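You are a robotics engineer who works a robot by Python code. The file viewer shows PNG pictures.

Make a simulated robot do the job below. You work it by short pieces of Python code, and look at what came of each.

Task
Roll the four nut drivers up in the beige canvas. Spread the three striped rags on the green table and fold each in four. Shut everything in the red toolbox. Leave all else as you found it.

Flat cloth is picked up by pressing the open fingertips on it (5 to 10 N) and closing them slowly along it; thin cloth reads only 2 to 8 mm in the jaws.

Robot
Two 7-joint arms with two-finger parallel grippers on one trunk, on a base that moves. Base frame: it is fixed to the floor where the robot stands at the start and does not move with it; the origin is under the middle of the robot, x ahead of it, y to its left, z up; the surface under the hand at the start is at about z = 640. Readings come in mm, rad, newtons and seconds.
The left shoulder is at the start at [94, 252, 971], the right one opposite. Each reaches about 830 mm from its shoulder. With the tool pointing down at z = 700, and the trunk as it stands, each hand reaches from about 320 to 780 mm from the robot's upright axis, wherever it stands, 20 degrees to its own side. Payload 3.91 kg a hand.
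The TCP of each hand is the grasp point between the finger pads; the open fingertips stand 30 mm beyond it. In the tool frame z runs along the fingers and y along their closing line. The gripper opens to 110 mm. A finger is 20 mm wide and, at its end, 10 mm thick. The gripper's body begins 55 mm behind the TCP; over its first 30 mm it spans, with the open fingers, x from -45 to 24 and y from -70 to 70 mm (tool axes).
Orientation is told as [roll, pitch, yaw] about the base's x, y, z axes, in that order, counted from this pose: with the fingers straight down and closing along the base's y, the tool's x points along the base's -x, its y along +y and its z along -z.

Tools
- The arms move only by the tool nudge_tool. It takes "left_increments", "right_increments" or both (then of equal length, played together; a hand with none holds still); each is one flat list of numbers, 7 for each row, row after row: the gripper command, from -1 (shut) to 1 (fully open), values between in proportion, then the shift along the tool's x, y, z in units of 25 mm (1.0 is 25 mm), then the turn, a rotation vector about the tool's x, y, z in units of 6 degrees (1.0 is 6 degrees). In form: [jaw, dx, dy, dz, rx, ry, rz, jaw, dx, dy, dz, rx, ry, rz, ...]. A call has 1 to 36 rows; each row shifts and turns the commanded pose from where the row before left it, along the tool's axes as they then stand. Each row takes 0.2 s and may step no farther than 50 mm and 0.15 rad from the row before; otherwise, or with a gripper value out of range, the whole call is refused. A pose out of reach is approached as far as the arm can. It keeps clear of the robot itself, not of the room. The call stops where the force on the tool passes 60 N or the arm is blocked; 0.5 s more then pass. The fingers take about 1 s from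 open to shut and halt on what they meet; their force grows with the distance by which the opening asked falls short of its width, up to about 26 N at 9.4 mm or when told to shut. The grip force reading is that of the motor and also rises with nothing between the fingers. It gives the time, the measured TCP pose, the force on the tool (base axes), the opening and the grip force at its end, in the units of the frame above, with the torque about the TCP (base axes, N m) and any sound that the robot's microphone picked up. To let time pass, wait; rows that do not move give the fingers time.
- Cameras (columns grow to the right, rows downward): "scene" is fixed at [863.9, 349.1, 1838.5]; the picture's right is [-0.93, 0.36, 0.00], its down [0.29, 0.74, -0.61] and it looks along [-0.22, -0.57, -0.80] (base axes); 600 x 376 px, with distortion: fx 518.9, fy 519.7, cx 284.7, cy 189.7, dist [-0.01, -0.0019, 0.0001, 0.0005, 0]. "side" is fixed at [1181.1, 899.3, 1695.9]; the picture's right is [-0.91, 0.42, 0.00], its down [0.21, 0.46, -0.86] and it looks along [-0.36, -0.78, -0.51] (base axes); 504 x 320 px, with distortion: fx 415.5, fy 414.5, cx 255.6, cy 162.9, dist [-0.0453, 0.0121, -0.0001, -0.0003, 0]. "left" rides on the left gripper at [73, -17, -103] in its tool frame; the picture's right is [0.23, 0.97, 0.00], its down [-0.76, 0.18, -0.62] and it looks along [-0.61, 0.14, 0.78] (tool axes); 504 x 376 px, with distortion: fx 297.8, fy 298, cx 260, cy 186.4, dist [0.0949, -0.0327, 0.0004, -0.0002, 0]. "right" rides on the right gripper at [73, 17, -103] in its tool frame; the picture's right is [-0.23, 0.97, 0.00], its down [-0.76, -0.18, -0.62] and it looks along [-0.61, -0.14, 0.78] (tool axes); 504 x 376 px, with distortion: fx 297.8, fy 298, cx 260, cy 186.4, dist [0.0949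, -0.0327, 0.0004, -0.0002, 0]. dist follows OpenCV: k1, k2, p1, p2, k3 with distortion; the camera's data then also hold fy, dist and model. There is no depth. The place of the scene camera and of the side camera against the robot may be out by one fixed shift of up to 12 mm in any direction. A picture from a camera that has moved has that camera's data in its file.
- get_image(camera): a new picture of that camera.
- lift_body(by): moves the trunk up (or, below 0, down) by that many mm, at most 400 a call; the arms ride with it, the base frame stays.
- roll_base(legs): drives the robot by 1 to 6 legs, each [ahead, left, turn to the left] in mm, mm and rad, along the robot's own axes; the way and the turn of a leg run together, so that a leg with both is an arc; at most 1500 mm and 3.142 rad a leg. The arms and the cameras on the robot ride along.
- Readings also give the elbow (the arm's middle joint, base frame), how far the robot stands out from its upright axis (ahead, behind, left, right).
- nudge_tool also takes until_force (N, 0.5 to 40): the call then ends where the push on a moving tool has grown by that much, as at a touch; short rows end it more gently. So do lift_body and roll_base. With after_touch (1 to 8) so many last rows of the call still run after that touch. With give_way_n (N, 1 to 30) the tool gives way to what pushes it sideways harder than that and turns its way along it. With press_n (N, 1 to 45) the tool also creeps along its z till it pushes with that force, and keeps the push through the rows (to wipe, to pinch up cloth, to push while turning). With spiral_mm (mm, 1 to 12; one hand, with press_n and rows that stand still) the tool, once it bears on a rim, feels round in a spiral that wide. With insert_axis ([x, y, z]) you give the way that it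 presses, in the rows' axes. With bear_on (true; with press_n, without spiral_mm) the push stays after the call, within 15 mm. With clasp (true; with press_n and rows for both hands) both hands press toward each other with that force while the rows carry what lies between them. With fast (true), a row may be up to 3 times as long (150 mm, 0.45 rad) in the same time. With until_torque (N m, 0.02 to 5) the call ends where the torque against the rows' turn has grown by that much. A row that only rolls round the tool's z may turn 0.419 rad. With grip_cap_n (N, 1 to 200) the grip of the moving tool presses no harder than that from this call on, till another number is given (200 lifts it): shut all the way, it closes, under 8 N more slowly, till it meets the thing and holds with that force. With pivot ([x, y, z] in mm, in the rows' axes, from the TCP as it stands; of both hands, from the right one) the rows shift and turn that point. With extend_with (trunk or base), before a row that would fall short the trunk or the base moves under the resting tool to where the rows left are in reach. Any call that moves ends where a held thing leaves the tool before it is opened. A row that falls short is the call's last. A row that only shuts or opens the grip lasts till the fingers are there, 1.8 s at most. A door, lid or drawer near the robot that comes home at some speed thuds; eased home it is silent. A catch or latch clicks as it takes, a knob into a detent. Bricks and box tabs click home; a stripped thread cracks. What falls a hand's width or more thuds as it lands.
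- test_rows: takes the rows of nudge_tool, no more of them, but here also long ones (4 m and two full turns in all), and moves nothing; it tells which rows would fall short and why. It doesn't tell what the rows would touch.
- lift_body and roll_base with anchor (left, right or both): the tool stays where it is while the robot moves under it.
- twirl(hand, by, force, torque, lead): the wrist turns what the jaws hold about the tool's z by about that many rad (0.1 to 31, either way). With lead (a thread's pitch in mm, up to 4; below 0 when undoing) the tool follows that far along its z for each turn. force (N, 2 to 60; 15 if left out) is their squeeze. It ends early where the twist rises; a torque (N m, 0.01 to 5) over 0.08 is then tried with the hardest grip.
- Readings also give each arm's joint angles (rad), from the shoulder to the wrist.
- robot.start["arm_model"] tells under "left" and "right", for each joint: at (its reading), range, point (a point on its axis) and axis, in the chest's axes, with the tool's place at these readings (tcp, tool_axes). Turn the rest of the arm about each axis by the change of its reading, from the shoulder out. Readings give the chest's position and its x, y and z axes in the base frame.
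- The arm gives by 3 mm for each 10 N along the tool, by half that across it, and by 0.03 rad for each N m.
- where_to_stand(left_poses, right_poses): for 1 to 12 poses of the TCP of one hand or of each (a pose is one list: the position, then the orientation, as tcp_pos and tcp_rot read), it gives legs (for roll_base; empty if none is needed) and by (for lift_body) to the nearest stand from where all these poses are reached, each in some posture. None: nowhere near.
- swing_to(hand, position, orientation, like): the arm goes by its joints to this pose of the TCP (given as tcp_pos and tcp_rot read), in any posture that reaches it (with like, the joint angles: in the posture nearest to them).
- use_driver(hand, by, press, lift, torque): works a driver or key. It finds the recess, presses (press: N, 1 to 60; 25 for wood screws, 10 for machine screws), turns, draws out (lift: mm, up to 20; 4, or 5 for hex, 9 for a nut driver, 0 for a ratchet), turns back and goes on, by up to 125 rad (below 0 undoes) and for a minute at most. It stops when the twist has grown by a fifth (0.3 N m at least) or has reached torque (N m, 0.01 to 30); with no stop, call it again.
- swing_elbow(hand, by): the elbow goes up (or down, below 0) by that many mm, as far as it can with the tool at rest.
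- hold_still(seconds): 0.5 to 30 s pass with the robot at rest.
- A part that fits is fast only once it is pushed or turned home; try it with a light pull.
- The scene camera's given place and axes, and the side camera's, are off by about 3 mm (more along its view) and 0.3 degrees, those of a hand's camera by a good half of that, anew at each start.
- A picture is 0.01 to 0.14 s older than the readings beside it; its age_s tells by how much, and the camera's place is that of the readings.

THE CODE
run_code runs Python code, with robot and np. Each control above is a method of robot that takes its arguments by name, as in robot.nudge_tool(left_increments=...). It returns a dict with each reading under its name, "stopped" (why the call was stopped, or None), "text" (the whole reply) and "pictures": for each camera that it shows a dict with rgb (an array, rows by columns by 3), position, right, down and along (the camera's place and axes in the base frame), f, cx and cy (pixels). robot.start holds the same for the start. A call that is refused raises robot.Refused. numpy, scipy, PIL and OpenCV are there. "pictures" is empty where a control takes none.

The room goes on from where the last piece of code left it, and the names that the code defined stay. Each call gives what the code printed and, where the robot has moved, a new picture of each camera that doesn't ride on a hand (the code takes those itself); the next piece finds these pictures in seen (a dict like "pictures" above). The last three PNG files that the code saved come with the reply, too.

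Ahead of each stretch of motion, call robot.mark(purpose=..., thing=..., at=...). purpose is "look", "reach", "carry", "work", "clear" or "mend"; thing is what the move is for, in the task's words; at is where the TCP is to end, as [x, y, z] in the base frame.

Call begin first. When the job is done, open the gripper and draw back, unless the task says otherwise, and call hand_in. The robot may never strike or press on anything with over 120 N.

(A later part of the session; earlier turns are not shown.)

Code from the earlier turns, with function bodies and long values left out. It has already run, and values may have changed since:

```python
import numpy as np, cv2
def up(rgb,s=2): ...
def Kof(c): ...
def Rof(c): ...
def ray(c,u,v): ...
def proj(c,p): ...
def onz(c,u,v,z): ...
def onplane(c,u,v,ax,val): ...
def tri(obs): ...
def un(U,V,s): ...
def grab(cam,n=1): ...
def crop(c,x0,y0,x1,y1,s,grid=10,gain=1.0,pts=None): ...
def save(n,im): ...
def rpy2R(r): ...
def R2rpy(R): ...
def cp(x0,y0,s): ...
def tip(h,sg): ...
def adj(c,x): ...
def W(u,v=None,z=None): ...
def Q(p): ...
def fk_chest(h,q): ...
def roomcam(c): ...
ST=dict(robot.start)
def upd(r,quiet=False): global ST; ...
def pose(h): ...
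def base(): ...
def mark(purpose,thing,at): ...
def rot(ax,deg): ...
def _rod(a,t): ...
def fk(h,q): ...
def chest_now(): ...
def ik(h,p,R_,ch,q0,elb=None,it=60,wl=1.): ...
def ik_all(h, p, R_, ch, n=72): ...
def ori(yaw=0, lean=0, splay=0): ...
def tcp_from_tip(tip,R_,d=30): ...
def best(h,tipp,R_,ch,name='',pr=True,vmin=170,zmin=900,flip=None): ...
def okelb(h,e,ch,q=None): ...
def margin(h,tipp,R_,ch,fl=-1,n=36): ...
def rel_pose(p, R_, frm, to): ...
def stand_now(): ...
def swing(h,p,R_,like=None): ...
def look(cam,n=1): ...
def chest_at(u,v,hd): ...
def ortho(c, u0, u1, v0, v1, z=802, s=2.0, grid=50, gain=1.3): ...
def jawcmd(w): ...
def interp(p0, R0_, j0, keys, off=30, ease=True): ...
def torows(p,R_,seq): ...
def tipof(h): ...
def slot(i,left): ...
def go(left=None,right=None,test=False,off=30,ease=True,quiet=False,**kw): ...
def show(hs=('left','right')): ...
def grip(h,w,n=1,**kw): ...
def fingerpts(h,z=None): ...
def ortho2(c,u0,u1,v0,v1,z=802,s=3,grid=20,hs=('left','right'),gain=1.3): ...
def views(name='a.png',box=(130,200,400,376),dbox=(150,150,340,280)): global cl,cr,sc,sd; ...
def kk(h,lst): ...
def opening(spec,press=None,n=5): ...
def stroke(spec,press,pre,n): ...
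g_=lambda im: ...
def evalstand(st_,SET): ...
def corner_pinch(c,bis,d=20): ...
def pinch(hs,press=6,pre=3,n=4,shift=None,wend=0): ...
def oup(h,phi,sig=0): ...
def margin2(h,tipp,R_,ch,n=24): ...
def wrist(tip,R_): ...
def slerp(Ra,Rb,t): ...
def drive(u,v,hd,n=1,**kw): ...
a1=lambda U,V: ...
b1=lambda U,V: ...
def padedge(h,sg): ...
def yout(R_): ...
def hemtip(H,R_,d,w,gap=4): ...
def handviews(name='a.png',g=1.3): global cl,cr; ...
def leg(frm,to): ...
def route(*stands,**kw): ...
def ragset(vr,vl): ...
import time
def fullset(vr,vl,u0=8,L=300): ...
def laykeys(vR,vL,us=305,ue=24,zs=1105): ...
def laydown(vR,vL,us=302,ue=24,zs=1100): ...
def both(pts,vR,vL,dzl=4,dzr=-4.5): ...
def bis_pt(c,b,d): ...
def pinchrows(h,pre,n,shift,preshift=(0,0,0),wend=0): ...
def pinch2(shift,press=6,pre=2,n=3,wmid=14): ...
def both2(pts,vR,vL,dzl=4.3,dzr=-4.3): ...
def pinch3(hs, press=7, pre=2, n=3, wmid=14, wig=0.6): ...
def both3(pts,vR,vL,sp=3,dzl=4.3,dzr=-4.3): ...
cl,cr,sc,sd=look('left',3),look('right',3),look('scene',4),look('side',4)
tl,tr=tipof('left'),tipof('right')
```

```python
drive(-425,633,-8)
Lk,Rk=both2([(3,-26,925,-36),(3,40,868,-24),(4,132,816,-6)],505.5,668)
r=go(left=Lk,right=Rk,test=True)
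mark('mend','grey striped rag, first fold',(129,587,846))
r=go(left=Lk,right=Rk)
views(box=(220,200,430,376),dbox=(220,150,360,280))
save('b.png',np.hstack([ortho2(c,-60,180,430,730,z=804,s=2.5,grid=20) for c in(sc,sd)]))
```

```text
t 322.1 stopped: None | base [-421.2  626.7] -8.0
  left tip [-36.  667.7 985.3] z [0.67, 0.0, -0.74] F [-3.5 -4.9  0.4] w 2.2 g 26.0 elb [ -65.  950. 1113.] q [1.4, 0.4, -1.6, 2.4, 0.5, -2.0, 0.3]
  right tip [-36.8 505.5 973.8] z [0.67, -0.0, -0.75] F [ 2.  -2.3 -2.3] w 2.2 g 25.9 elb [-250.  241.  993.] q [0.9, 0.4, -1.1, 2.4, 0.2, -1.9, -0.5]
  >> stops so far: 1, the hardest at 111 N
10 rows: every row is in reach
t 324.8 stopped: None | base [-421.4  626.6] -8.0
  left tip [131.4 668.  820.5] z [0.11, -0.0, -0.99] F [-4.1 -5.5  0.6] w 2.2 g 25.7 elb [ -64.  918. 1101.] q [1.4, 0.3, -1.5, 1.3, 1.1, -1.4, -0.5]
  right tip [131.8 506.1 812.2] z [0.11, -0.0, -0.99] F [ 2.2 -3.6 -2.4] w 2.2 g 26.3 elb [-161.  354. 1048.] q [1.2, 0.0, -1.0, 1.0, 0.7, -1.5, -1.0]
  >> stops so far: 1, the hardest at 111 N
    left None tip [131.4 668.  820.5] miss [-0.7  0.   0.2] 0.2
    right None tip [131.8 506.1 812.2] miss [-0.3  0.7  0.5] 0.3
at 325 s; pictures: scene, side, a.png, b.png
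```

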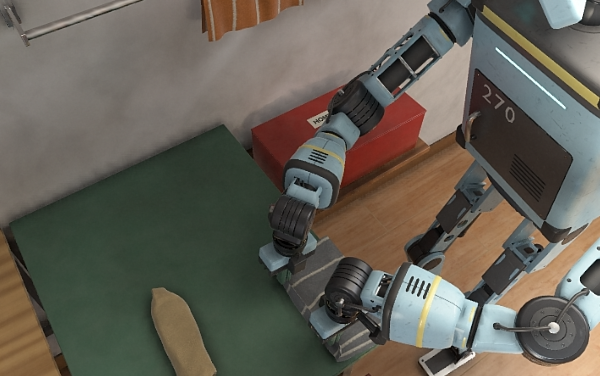

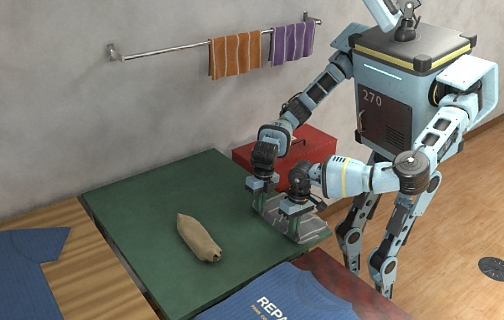

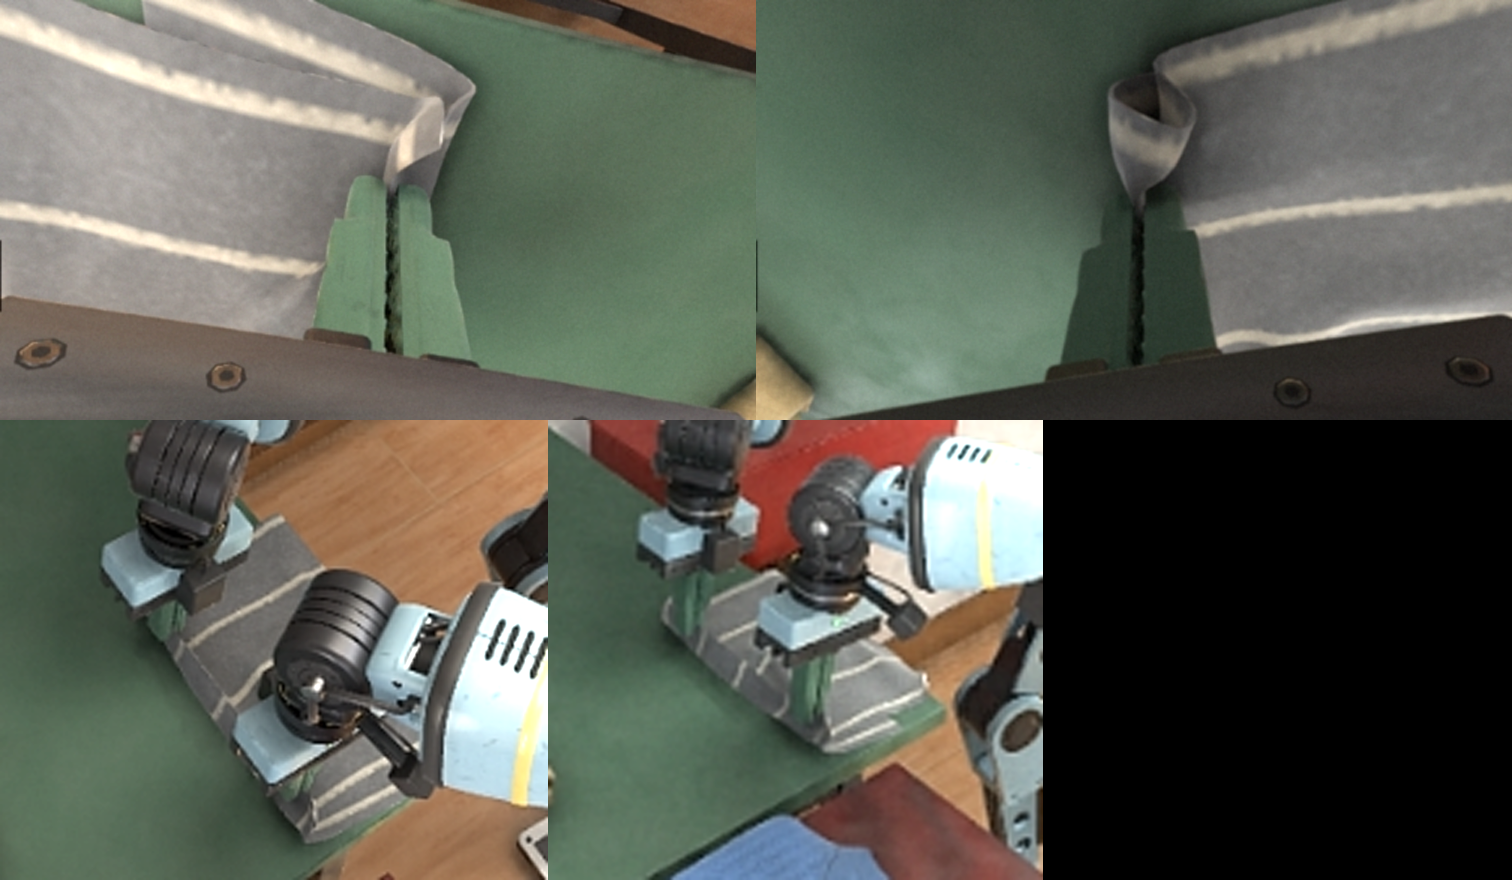

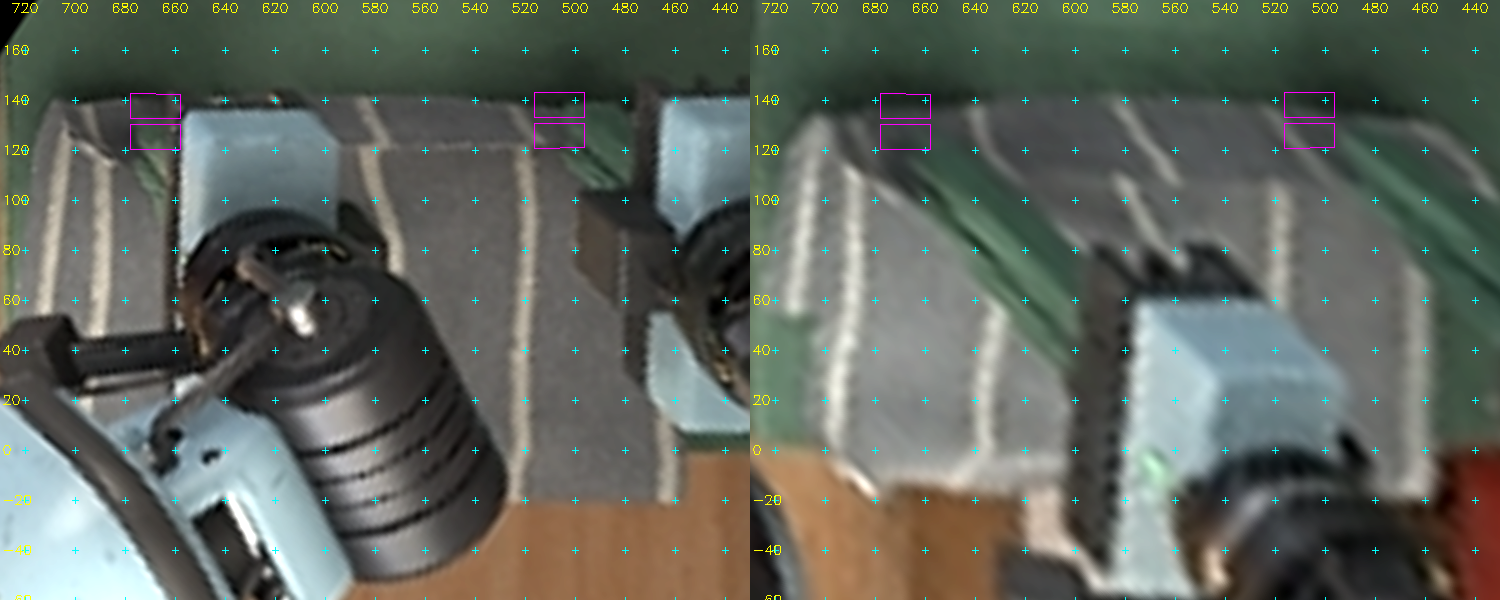

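```python
tl,tr=tipof('left'),tipof('right')
Lk=[(2,tl+(0,0,8),None,26),(2,tl+(-8,2,42),ori(-90,-12),36),(5,(-25,684,872),ori(-90,-46,3),50),(3,(-36,688,832),ori(-90,-56,3),50)]
Rk=[(2,tr+(0,0,8),None,26),(2,tr+(-8,-2,42),ori(90,-12),36),(5,(-25,482,864),ori(90,-46,-3),50),(3,(-36,476,824),ori(90,-56,-3),50)]
r=go(left=Lk,right=Rk,test=True)
mark('mend','hem of the grey striped rag',(-28,582,820))
r=go(left=Lk,right=Rk)
views(box=(220,200,430,376),dbox=(230,160,360,270))
save('b.png',np.hstack([ortho2(cl,-60,120,560,740,z=807,s=3,grid=20,hs=(),gain=1.5),ortho2(cr,-60,120,430,610,z=799,s=3,grid=20,hs=(),gain=1.5),ortho2(sc,-60,120,560,740,z=804,s=3,grid=20,hs=(),gain=1.5)]))
```

```text
12 rows: every row is in reach
t 328.2 stopped: None | base [-421.4  626.6] -8.0
  left tip [-36.1 687.4 832.4] z [0.83, -0.05, -0.56] F [-3.2 -3.8  0.5] w 50.6 g 0.1 elb [-120.  980. 1037.] q [1.1, 0.5, -1.9, 2.1, -0.2, -1.7, 0.4]
  right tip [-35.6 476.2 824.9] z [0.83, 0.05, -0.56] F [ 1.9 -2.5 -1.7] w 50.1 g 0.0 elb [-371.  197.  962.] q [0.5, 0.6, -1.2, 2.1, -0.4, -1.2, -0.3]
  >> stops so far: 1, the hardest at 111 N
    left None tip [-36.1 687.4 832.4] miss [-0.  -0.7  0.5] 0.3
    right None tip [-35.6 476.2 824.9] miss [0.5 0.2 1. ] 0.3
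at 328 s; pictures: scene, side, a.png, b.png
```

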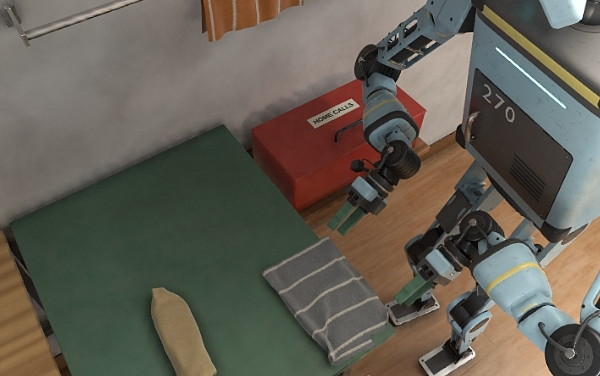

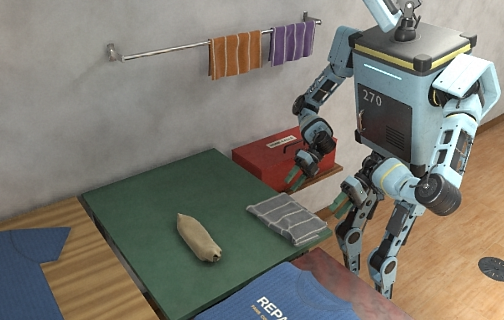

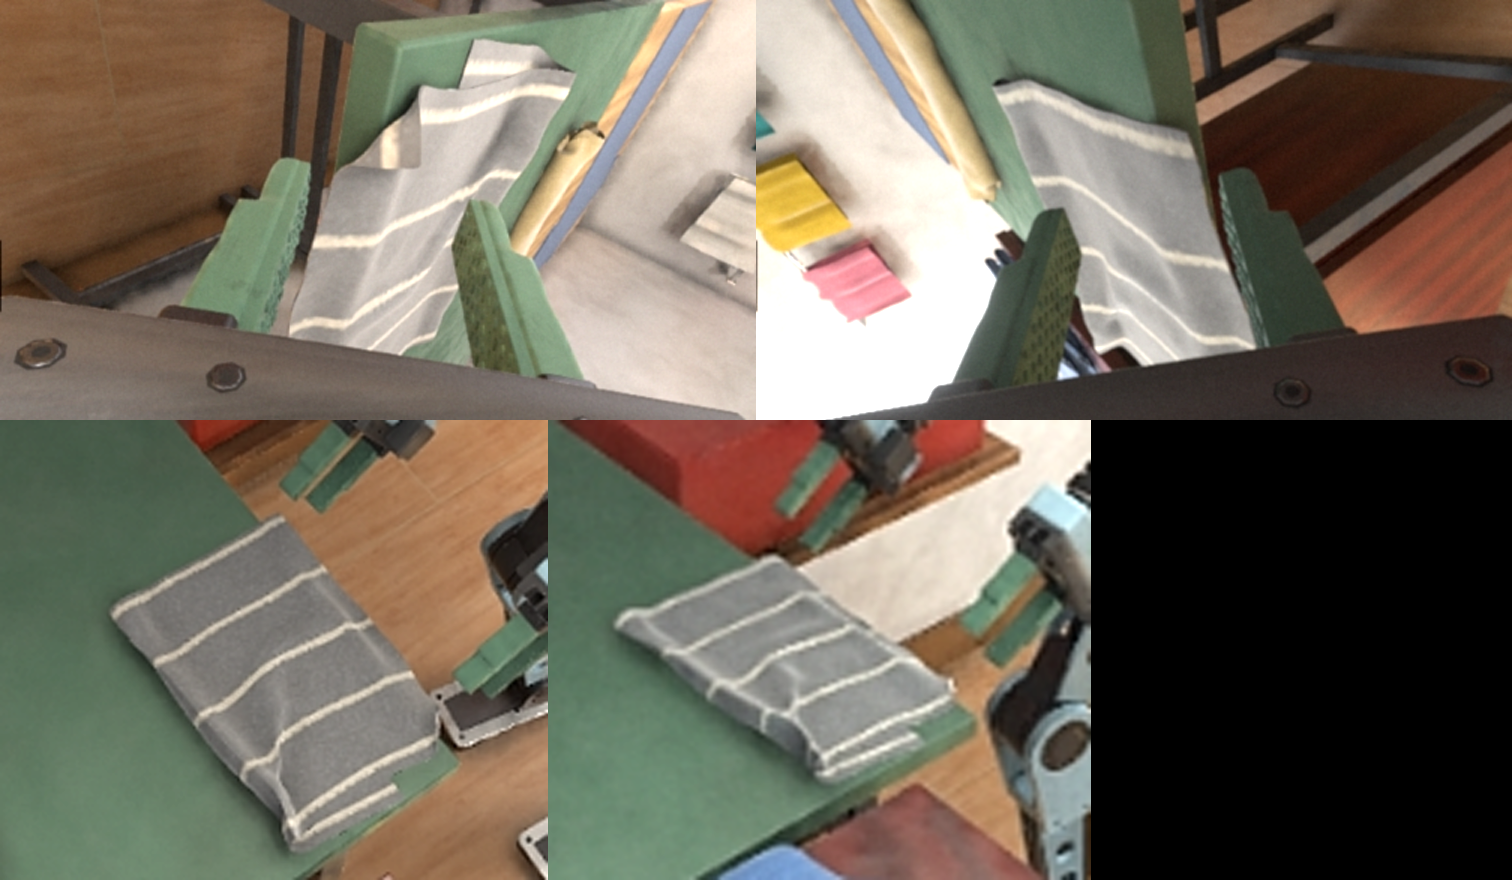

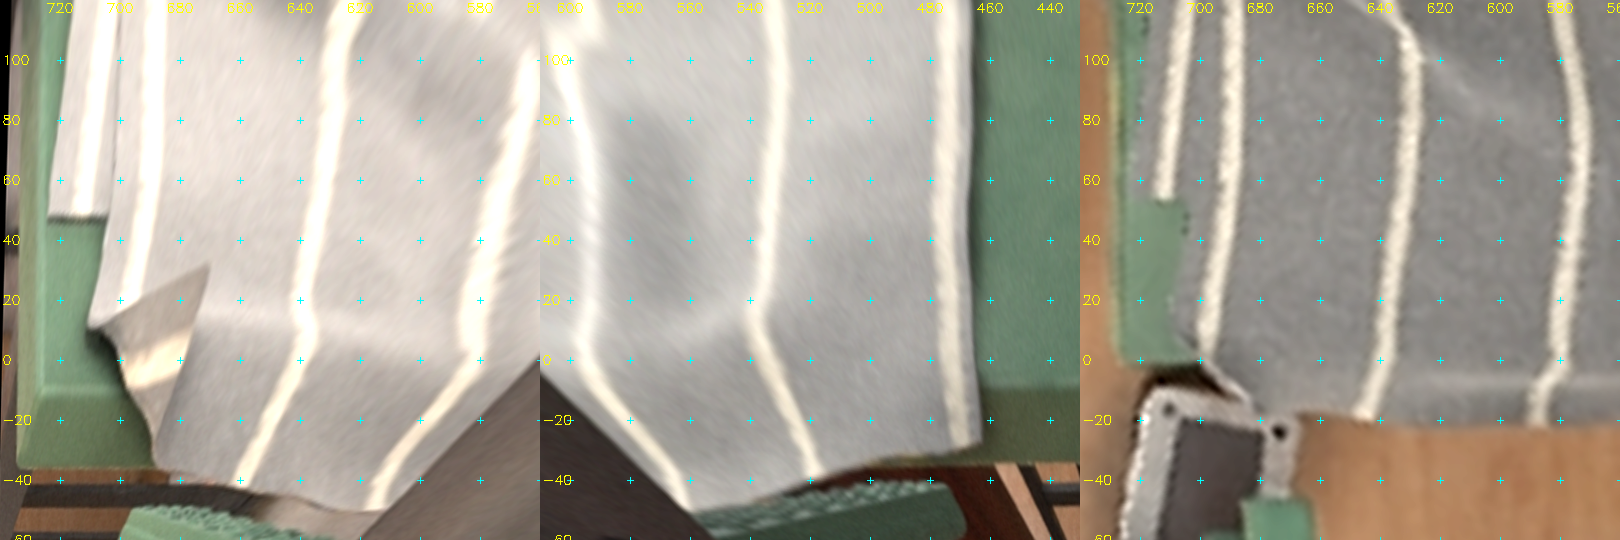

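```python
r=go(left=[(3,(-5,692,808),None,50),(3,(-4,692,808),None,14),(1,(-4,692,808.5),None,0),(2,(-4,692,809.5),None,0)],
     right=[(3,(-5,476,800),None,50),(3,(-4,476,800),None,14),(1,(-4,476,800.5),None,0),(2,(-4,476,801.5),None,0)],until_force=None) if False else go(left=[(3,(-5,692,808),None,50),(3,(-4,692,808),None,14),(1,(-4,692,808.5),None,0),(2,(-4,692,809.5),None,0)],
     right=[(3,(-5,476,800),None,50),(3,(-4,476,800),None,14),(1,(-4,476,800.5),None,0),(2,(-4,476,801.5),None,0)])
handviews('a.png')
```

```text
t 331.8 stopped: None | base [-421.4  626.6] -8.0
  left tip [ -3.9 692.  809.5] z [0.83, -0.05, -0.56] F [-3.3 -3.7  0.6] w 1.8 g 25.6 elb [-117.  983. 1042.] q [1.1, 0.5, -1.9, 2.0, -0.2, -1.6, 0.4]
  right tip [ -3.4 476.  802. ] z [0.83, 0.05, -0.56] F [ 2.3 -2.5 -0.9] w 1.9 g 26.0 elb [-356.  209.  958.] q [0.5, 0.6, -1.2, 2.0, -0.4, -1.1, -0.3]
  >> stops so far: 1, the hardest at 111 N
    left None tip [ -3.9 692.  809.5] miss [ 0.1 -0.  -0.1] 0.1
    right None tip [ -3.4 476.  802. ] miss [ 0.6 -0.   0.5] 0.1
at 332 s; pictures: scene, side, a.png
```

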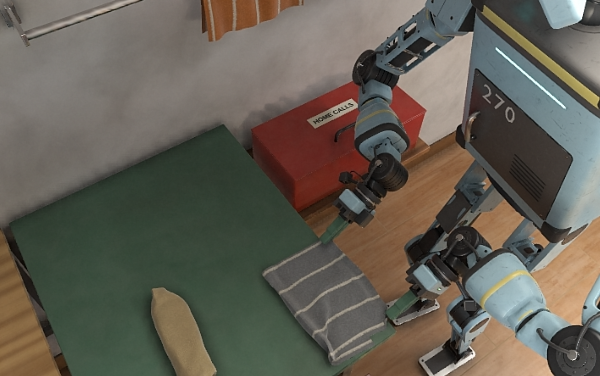

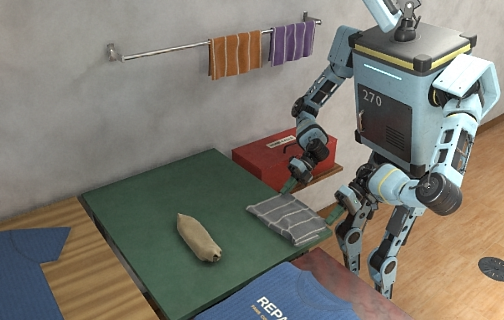

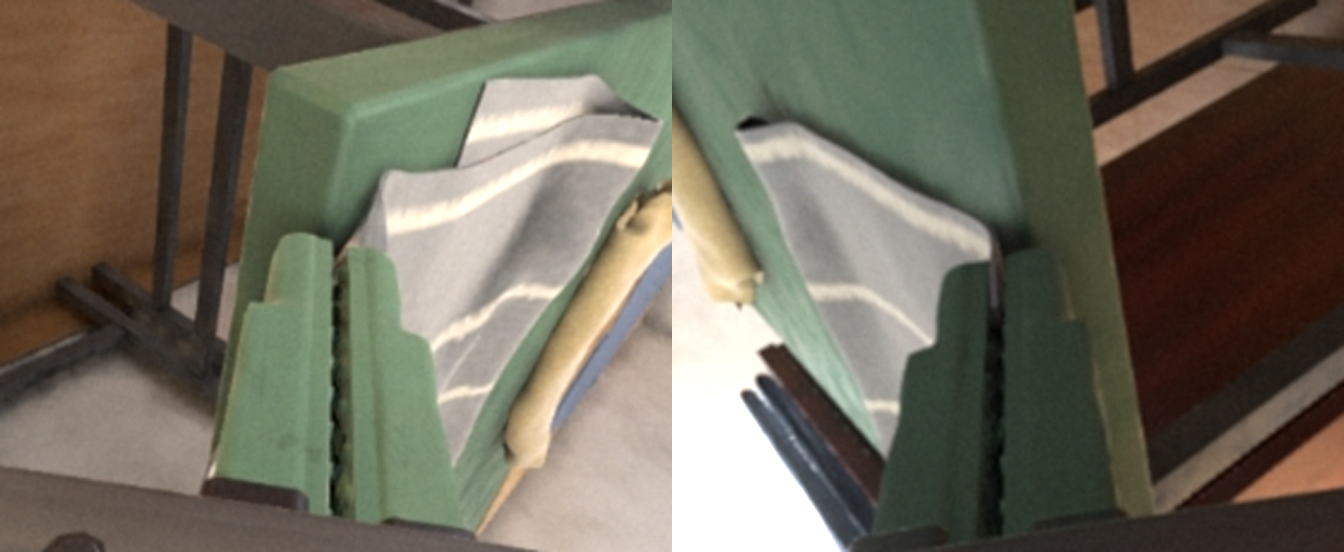

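```python
Lk,Rk=both3([(4,70,930,-60),(6,150,1128,-75)],473,693,sp=4)
r=go(left=Lk,right=Rk,test=True)
mark('mend','grey striped rag',(268,583,1135))
r=go(left=Lk,right=Rk)
drive(-276,629,-8)
time.sleep(2)
views(box=(100,180,350,376),dbox=(150,110,340,290))
```

```text
10 rows: every row is in reach
t 334.4 stopped: None | base [-421.4  626.6] -8.0
  left tip [ 149.9  693.9 1133.3] z [0.96, -0.07, -0.26] F [-3.  -3.4  0.3] w 1.8 g 26.1 elb [ -65. 1018. 1203.] q [1.7, 0.7, -1.6, 2.2, 0.1, -1.6, 0.1]
  right tip [ 149.5  471.3 1123.4] z [0.96, 0.07, -0.26] F [ 1.6 -2.  -1.8] w 1.9 g 26.1 elb [-208.  216. 1052.] q [1.1, 0.5, -0.9, 2.0, 0.0, -1.3, -0.6]
  >> stops so far: 1, the hardest at 111 N
    left None tip [ 149.9  693.9 1133.3] miss [-0.1  0.9  1. ] 0.1
    right None tip [ 149.5  471.3 1123.4] miss [-0.6 -1.6 -0.3] 0.2
t 336.5 stopped: None | base [-278.7  629. ] -8.0
  left tip [ 296.9  695.2 1132.7] z [0.96, -0.07, -0.26] F [-3.1 -3.4  0.3] w 1.8 g 26.2 elb [  83. 1020. 1202.] q [1.7, 0.7, -1.6, 2.2, 0.1, -1.6, 0.1]
  right tip [ 295.3  472.7 1124.3] z [0.96, 0.07, -0.26] F [ 1.7 -2.1 -1.8] w 1.9 g 25.7 elb [ -62.  218. 1052.] q [1.1, 0.5, -0.9, 2.0, 0.0, -1.3, -0.6]
  >> stops so far: 1, the hardest at 111 N
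at 340 s; pictures: scene, side, a.png
```

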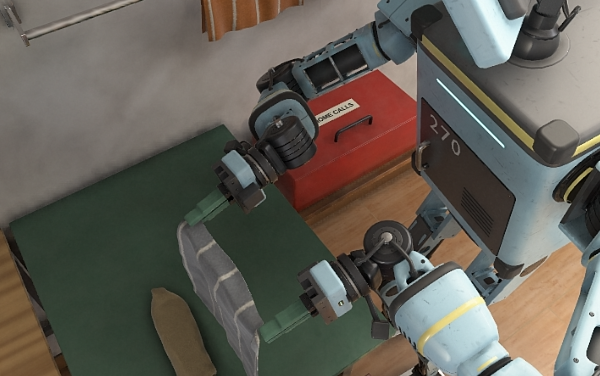

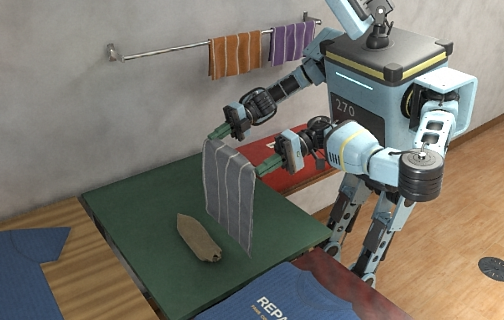

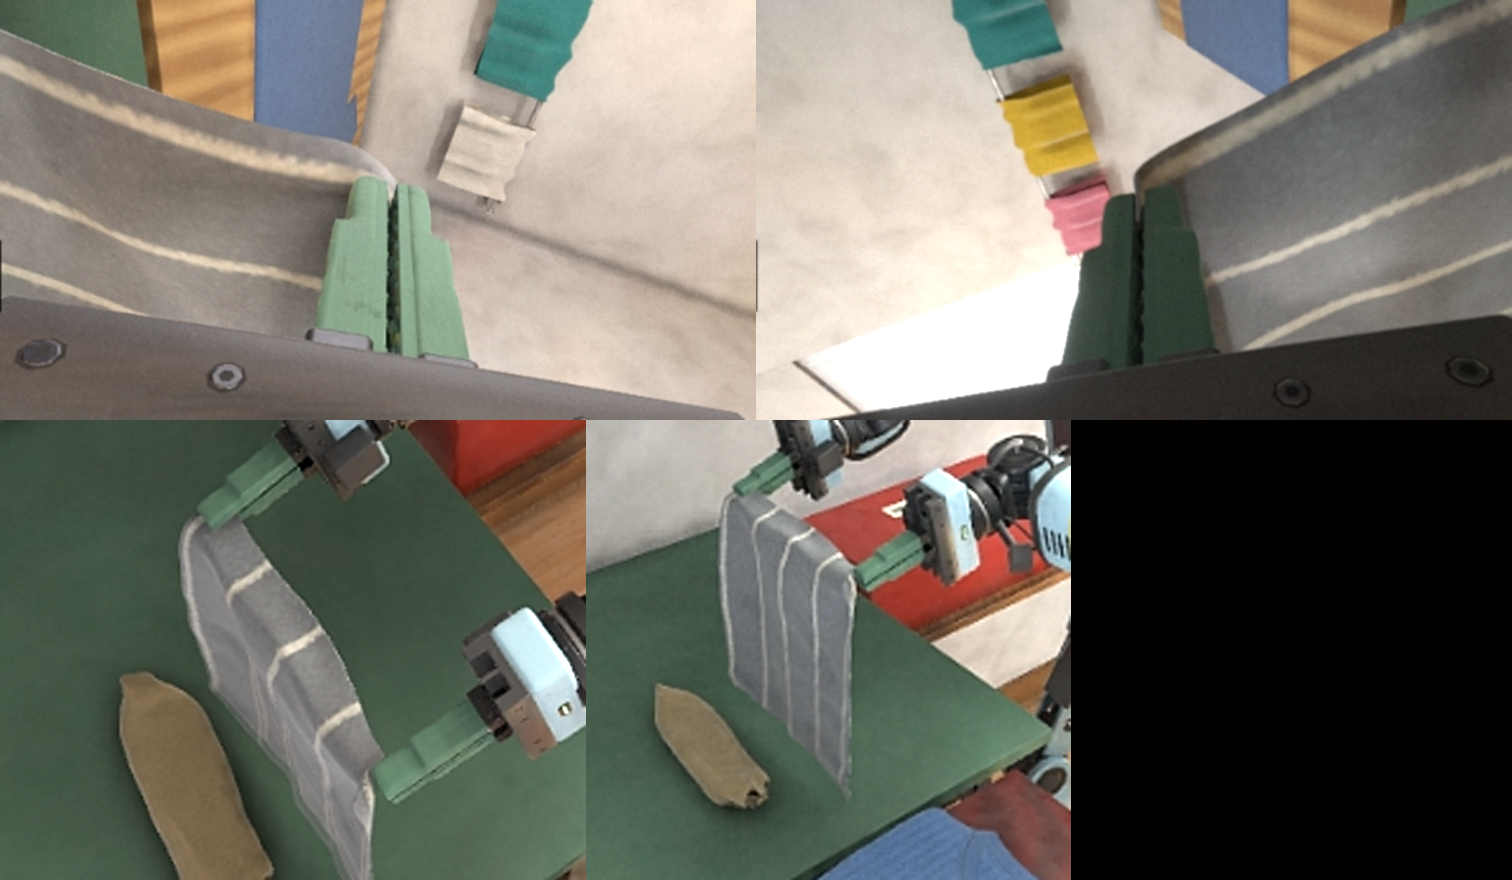

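```python
Lk,Rk=both3([(4,400,1152,-88),(2,420,1112,-84),(3,360,1030,-70),(4,232,940,-50),(5,62,912,-34)],472,693,sp=2)
r=go(left=Lk,right=Rk,test=True)
if 'every row' in r['text']:
    mark('work','grey striped rag, first fold',(270,583,846))
    r=go(left=Lk,right=Rk)
    views(box=(150,200,400,376),dbox=(180,150,340,280))
    save('b.png',np.hstack([ortho2(c,80,360,430,730,z=802,s=2.5,grid=20,hs=()) for c in(sc,sd)]))
```

```text
18 rows: every row is in reach
t 345.6 stopped: None | base [-278.4  628.9] -8.0
  left tip [ 62.6 693.3 916.4] z [0.56, -0.03, -0.83] F [-3.7 -4.5  0.2] w 1.8 g 25.9 elb [  59.  984. 1085.] q [1.3, 0.5, -1.7, 2.4, 0.4, -1.9, 0.4]
  right tip [ 62.1 472.3 907.4] z [0.56, 0.03, -0.83] F [ 2.1 -2.8 -2.1] w 1.9 g 25.2 elb [-166.  193.  988.] q [0.7, 0.6, -1.1, 2.4, 0.2, -1.7, -0.5]
  >> stops so far: 1, the hardest at 111 N
    left None tip [ 62.6 693.3 916.4] miss [0.5 0.3 0. ] 0.2
    right None tip [ 62.1 472.3 907.4] miss [ 0.1  0.4 -0.3] 0.2
at 346 s; pictures: scene, side, a.png, b.png
```

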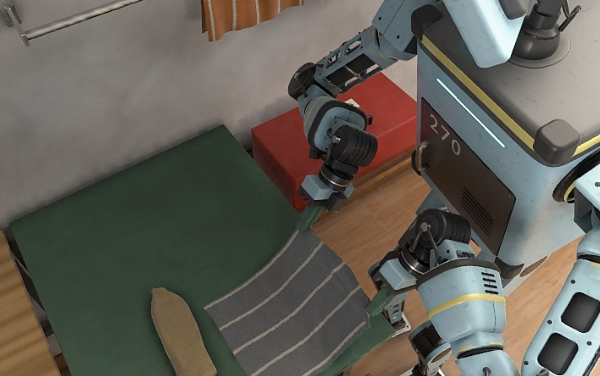

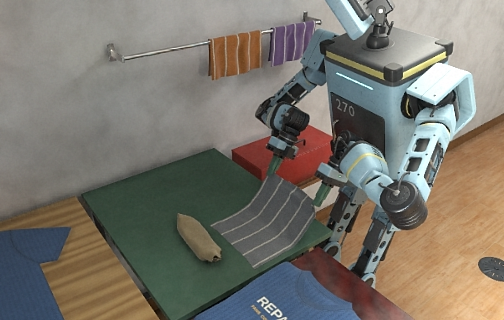

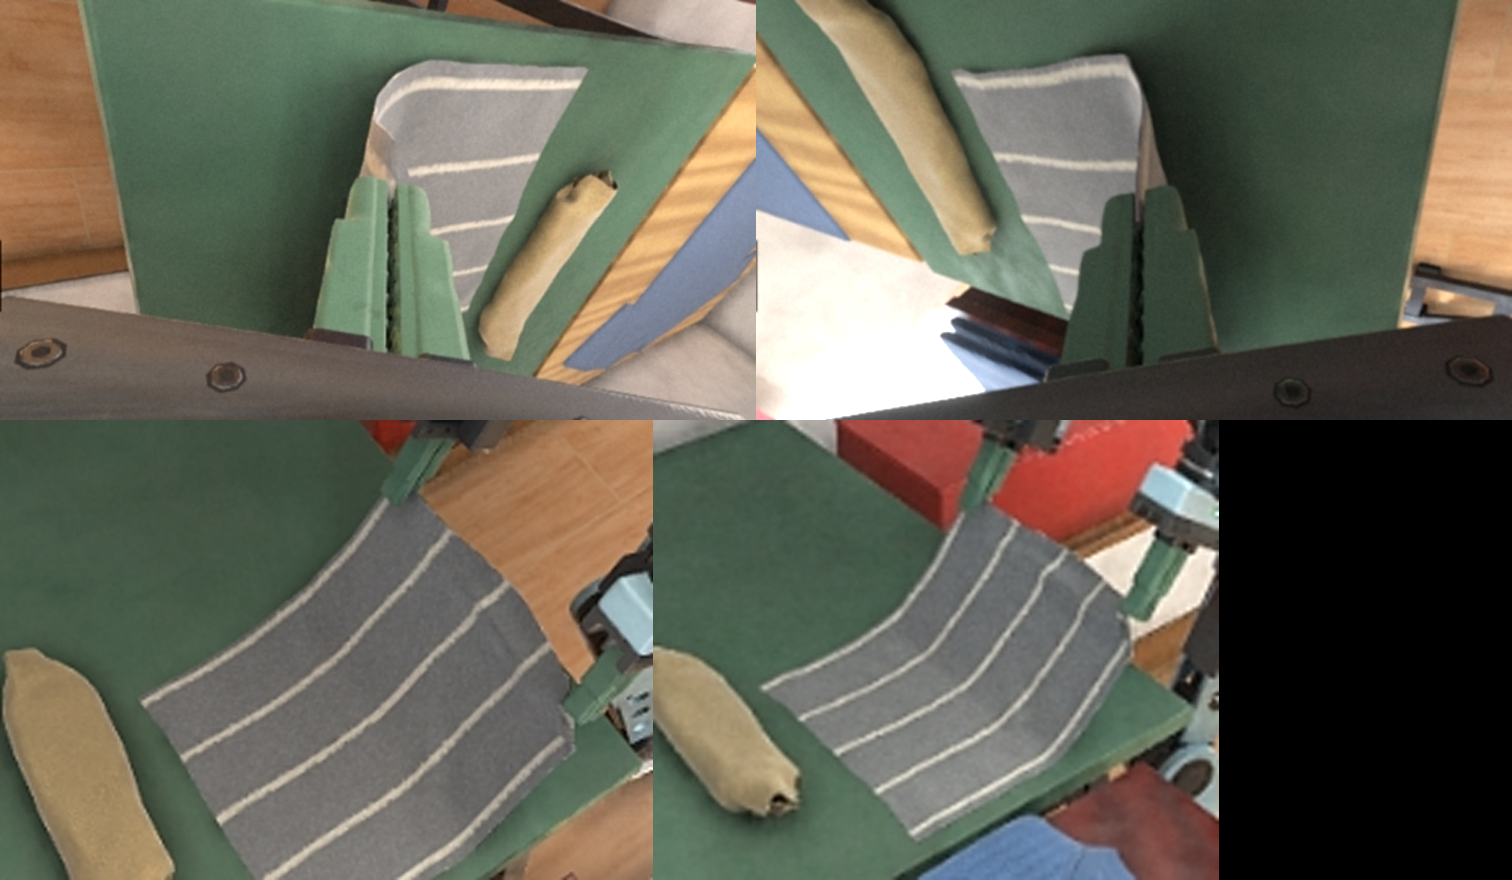

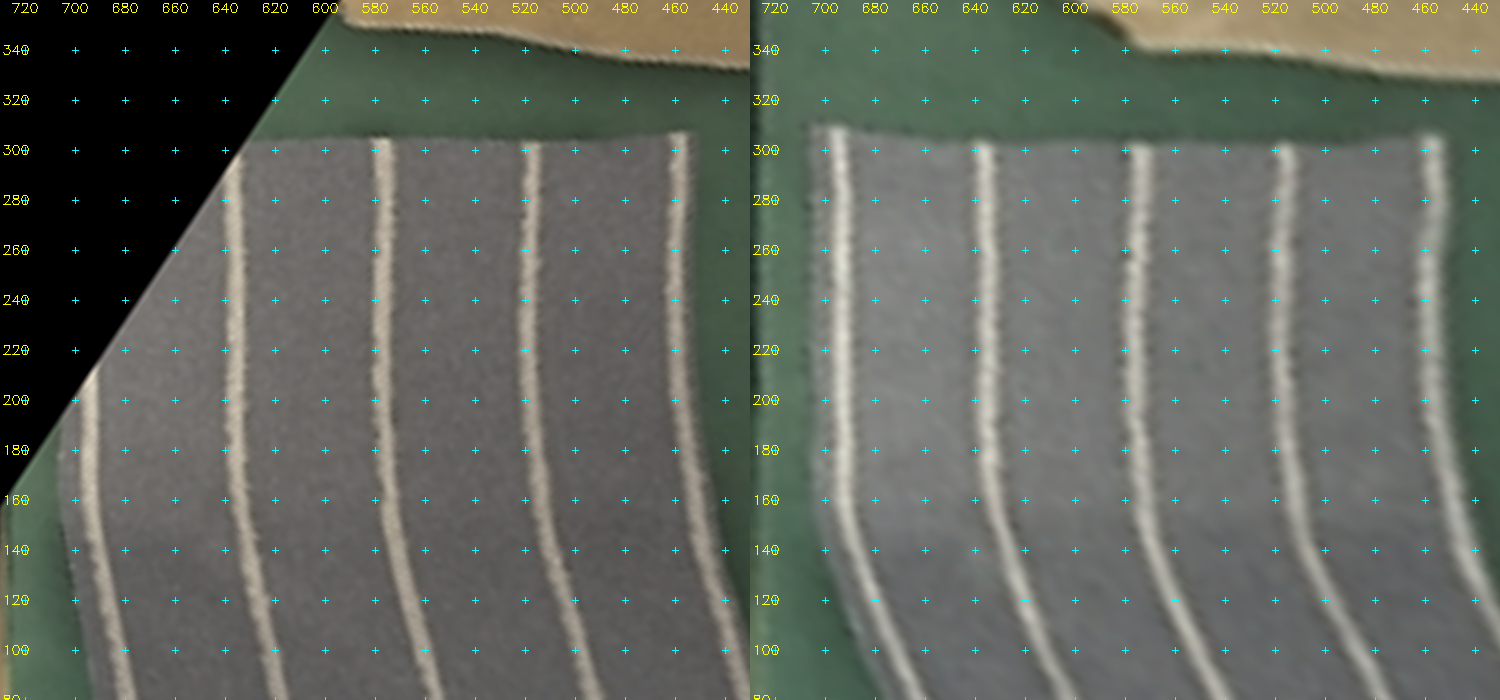

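```python
drive(-240,644,-11)
Lk=[(4,(196,693,892),ori(-90,-10,1),None),(4,(275,693,817),ori(-90,12,0),None)]
Rk=[(4,(196,471,884),ori(90,-10,-1),None),(4,(275,471,809),ori(90,8,0),None)]
r=go(left=Lk,right=Rk,test=True)
if 'every row' in r['text']:
    r=go(left=Lk,right=Rk)
    views(box=(150,200,400,376),dbox=(180,150,340,280))
    save('b.png',np.hstack([ortho2(cl,160,340,560,740,z=807,s=3,grid=20,hs=('left',),gain=1.5),ortho2(cr,160,340,430,610,z=799,s=3,grid=20,hs=('right',),gain=1.5)]))
```

```text
t 347.2 stopped: None | base [-235.3  645.3] -11.4
  left tip [102.2 689.9 916.7] z [0.56, -0.06, -0.83] F [-4.  -4.4  0.3] w 1.8 g 25.6 elb [ 115.  981. 1085.] q [1.3, 0.5, -1.7, 2.4, 0.4, -1.9, 0.4]
  right tip [ 90.5 469.4 907. ] z [0.56, 0.0, -0.83] F [ 2.  -3.  -2.1] w 1.9 g 25.7 elb [-152.  202.  988.] q [0.7, 0.6, -1.1, 2.4, 0.2, -1.7, -0.5]
  >> stops so far: 1, the hardest at 111 N
8 rows: every row is in reach
t 349.5 stopped: None | base [-235.1  645.4] -11.4
  left tip [276.1 693.8 816. ] z [-0.21, 0.0, -0.98] F [-4.3 -5.2  0.3] w 1.8 g 25.9 elb [ 132.  927. 1094.] q [1.3, 0.4, -1.4, 1.2, 1.3, -1.5, -0.6]
  right tip [276.4 471.1 808.6] z [-0.14, 0.0, -0.99] F [ 2.1 -3.8 -2.8] w 1.9 g 25.6 elb [  21.  362. 1068.] q [1.2, 0.0, -1.0, 0.8, 0.8, -1.6, -1.1]
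  >> stops so far: 1, the hardest at 111 N
    left None tip [276.1 693.8 816. ] miss [ 1.3  0.7 -1. ] 0.3
    right None tip [276.4 471.1 808.6] miss [ 1.4 -0.1 -0.4] 0.3
at 350 s; pictures: scene, side, a.png, b.png
```

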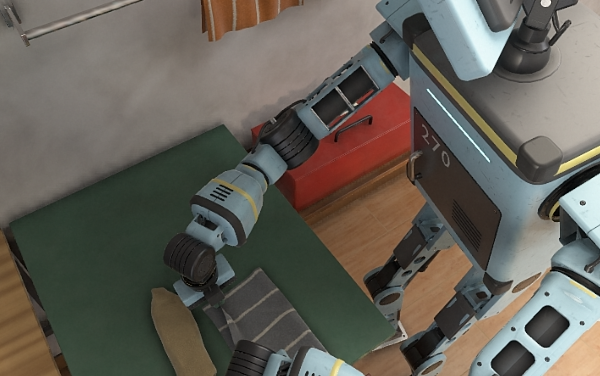

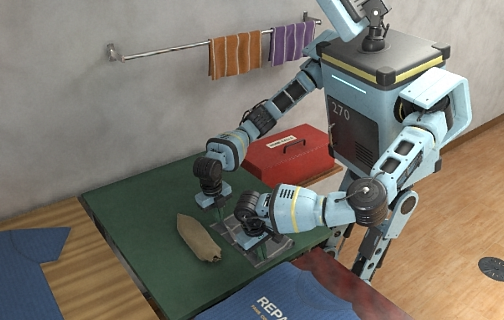

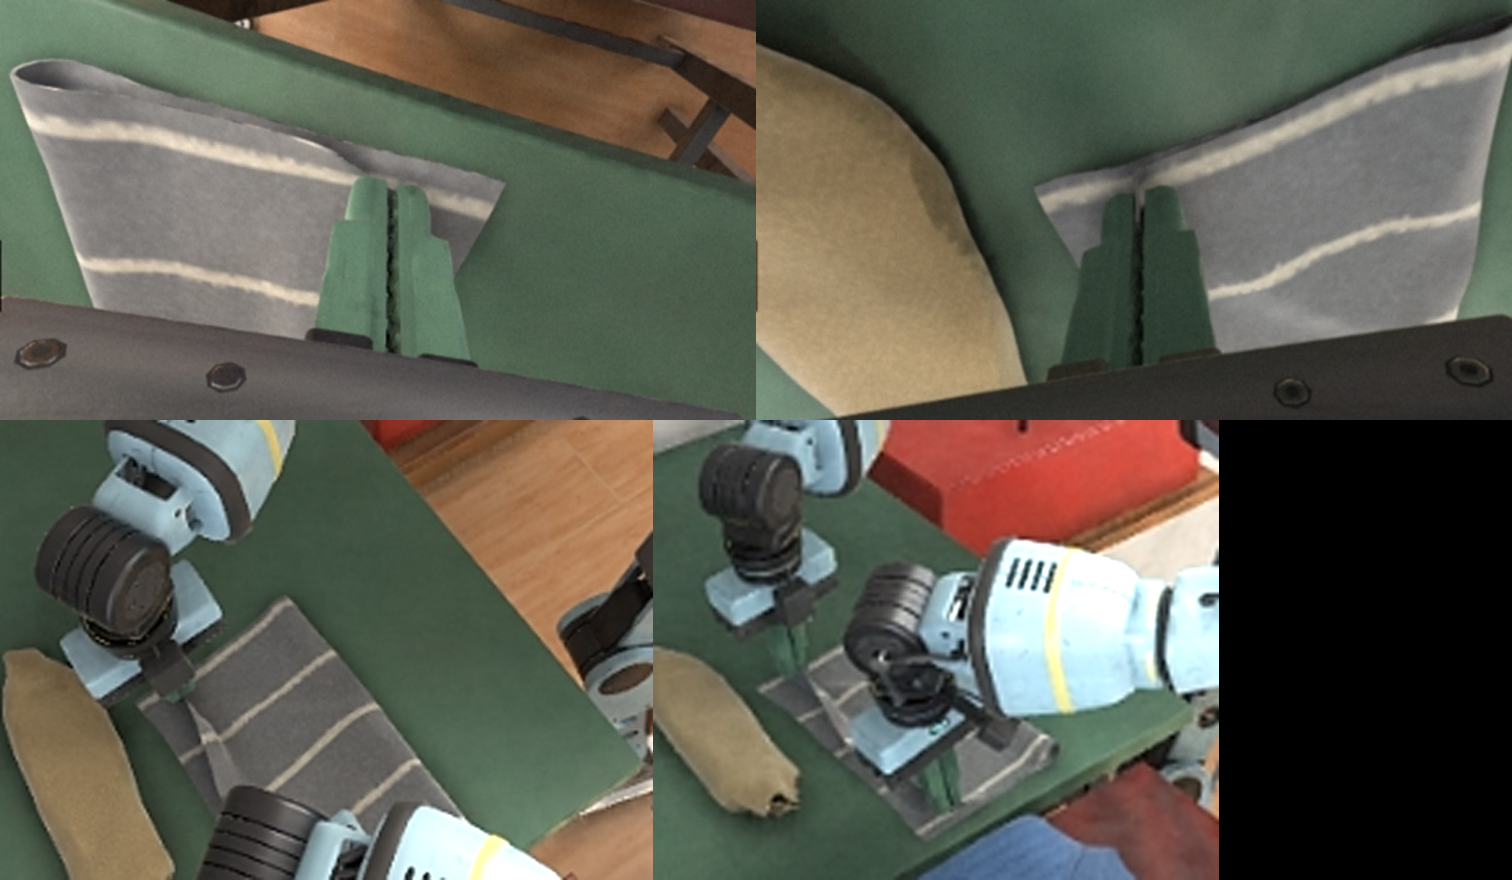

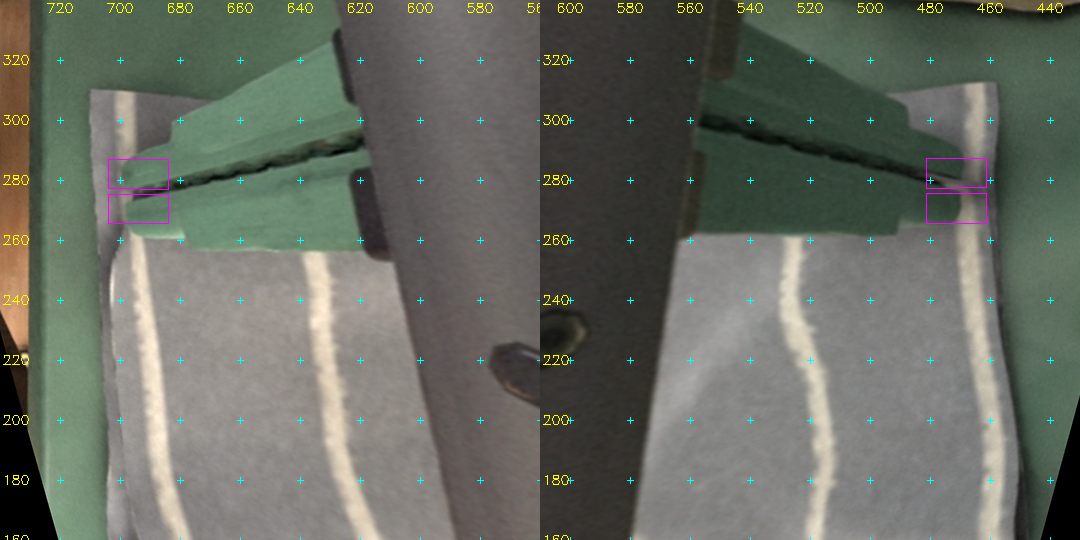

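```python
Lk=[(3,(277,696,816),ori(-90,26,0),None),(3,(293,696,822),ori(-90,20,0),30),(2,(296,694,850),ori(-90,10,0),40)]
Rk=[(3,(277,469,808),ori(90,13,0),None),(3,(293,469,813),ori(90,8,0),30),(2,(296,471,841),ori(90,2,0),40)]
r=go(left=Lk,right=Rk,test=True)
if 'every row' in r['text']:
    mark('clear','grey striped rag',(293,582,875))
    r=go(left=Lk,right=Rk)
    views(box=(150,200,400,376),dbox=(180,150,340,280))
    save('b.png',np.hstack([ortho2(c,100,360,430,730,z=804,s=2.5,grid=20,hs=()) for c in(sc,sd)]))
```

```text
8 rows: every row is in reach
t 351.9 stopped: None | base [-235.1  645.4] -11.4
  left tip [294.8 693.1 851. ] z [-0.17, 0.0, -0.98] F [-4.1 -5.3  0.6] w 40.3 g 0.0 elb [ 141.  929. 1116.] q [1.4, 0.4, -1.4, 1.2, 1.4, -1.5, -0.6]
  right tip [294.7 470.9 841.7] z [-0.03, -0.01, -1.0] F [ 2.3 -3.8 -3. ] w 39.7 g 0.0 elb [  21.  347. 1071.] q [1.2, 0.0, -1.0, 0.9, 0.8, -1.6, -1.1]
  >> stops so far: 1, the hardest at 111 N
    left None tip [294.8 693.1 851. ] miss [-1.2 -0.9  1. ] 0.3
    right None tip [294.7 470.9 841.7] miss [-1.3  0.1  0.7] 0.4
at 352 s; pictures: scene, side, a.png, b.png
```

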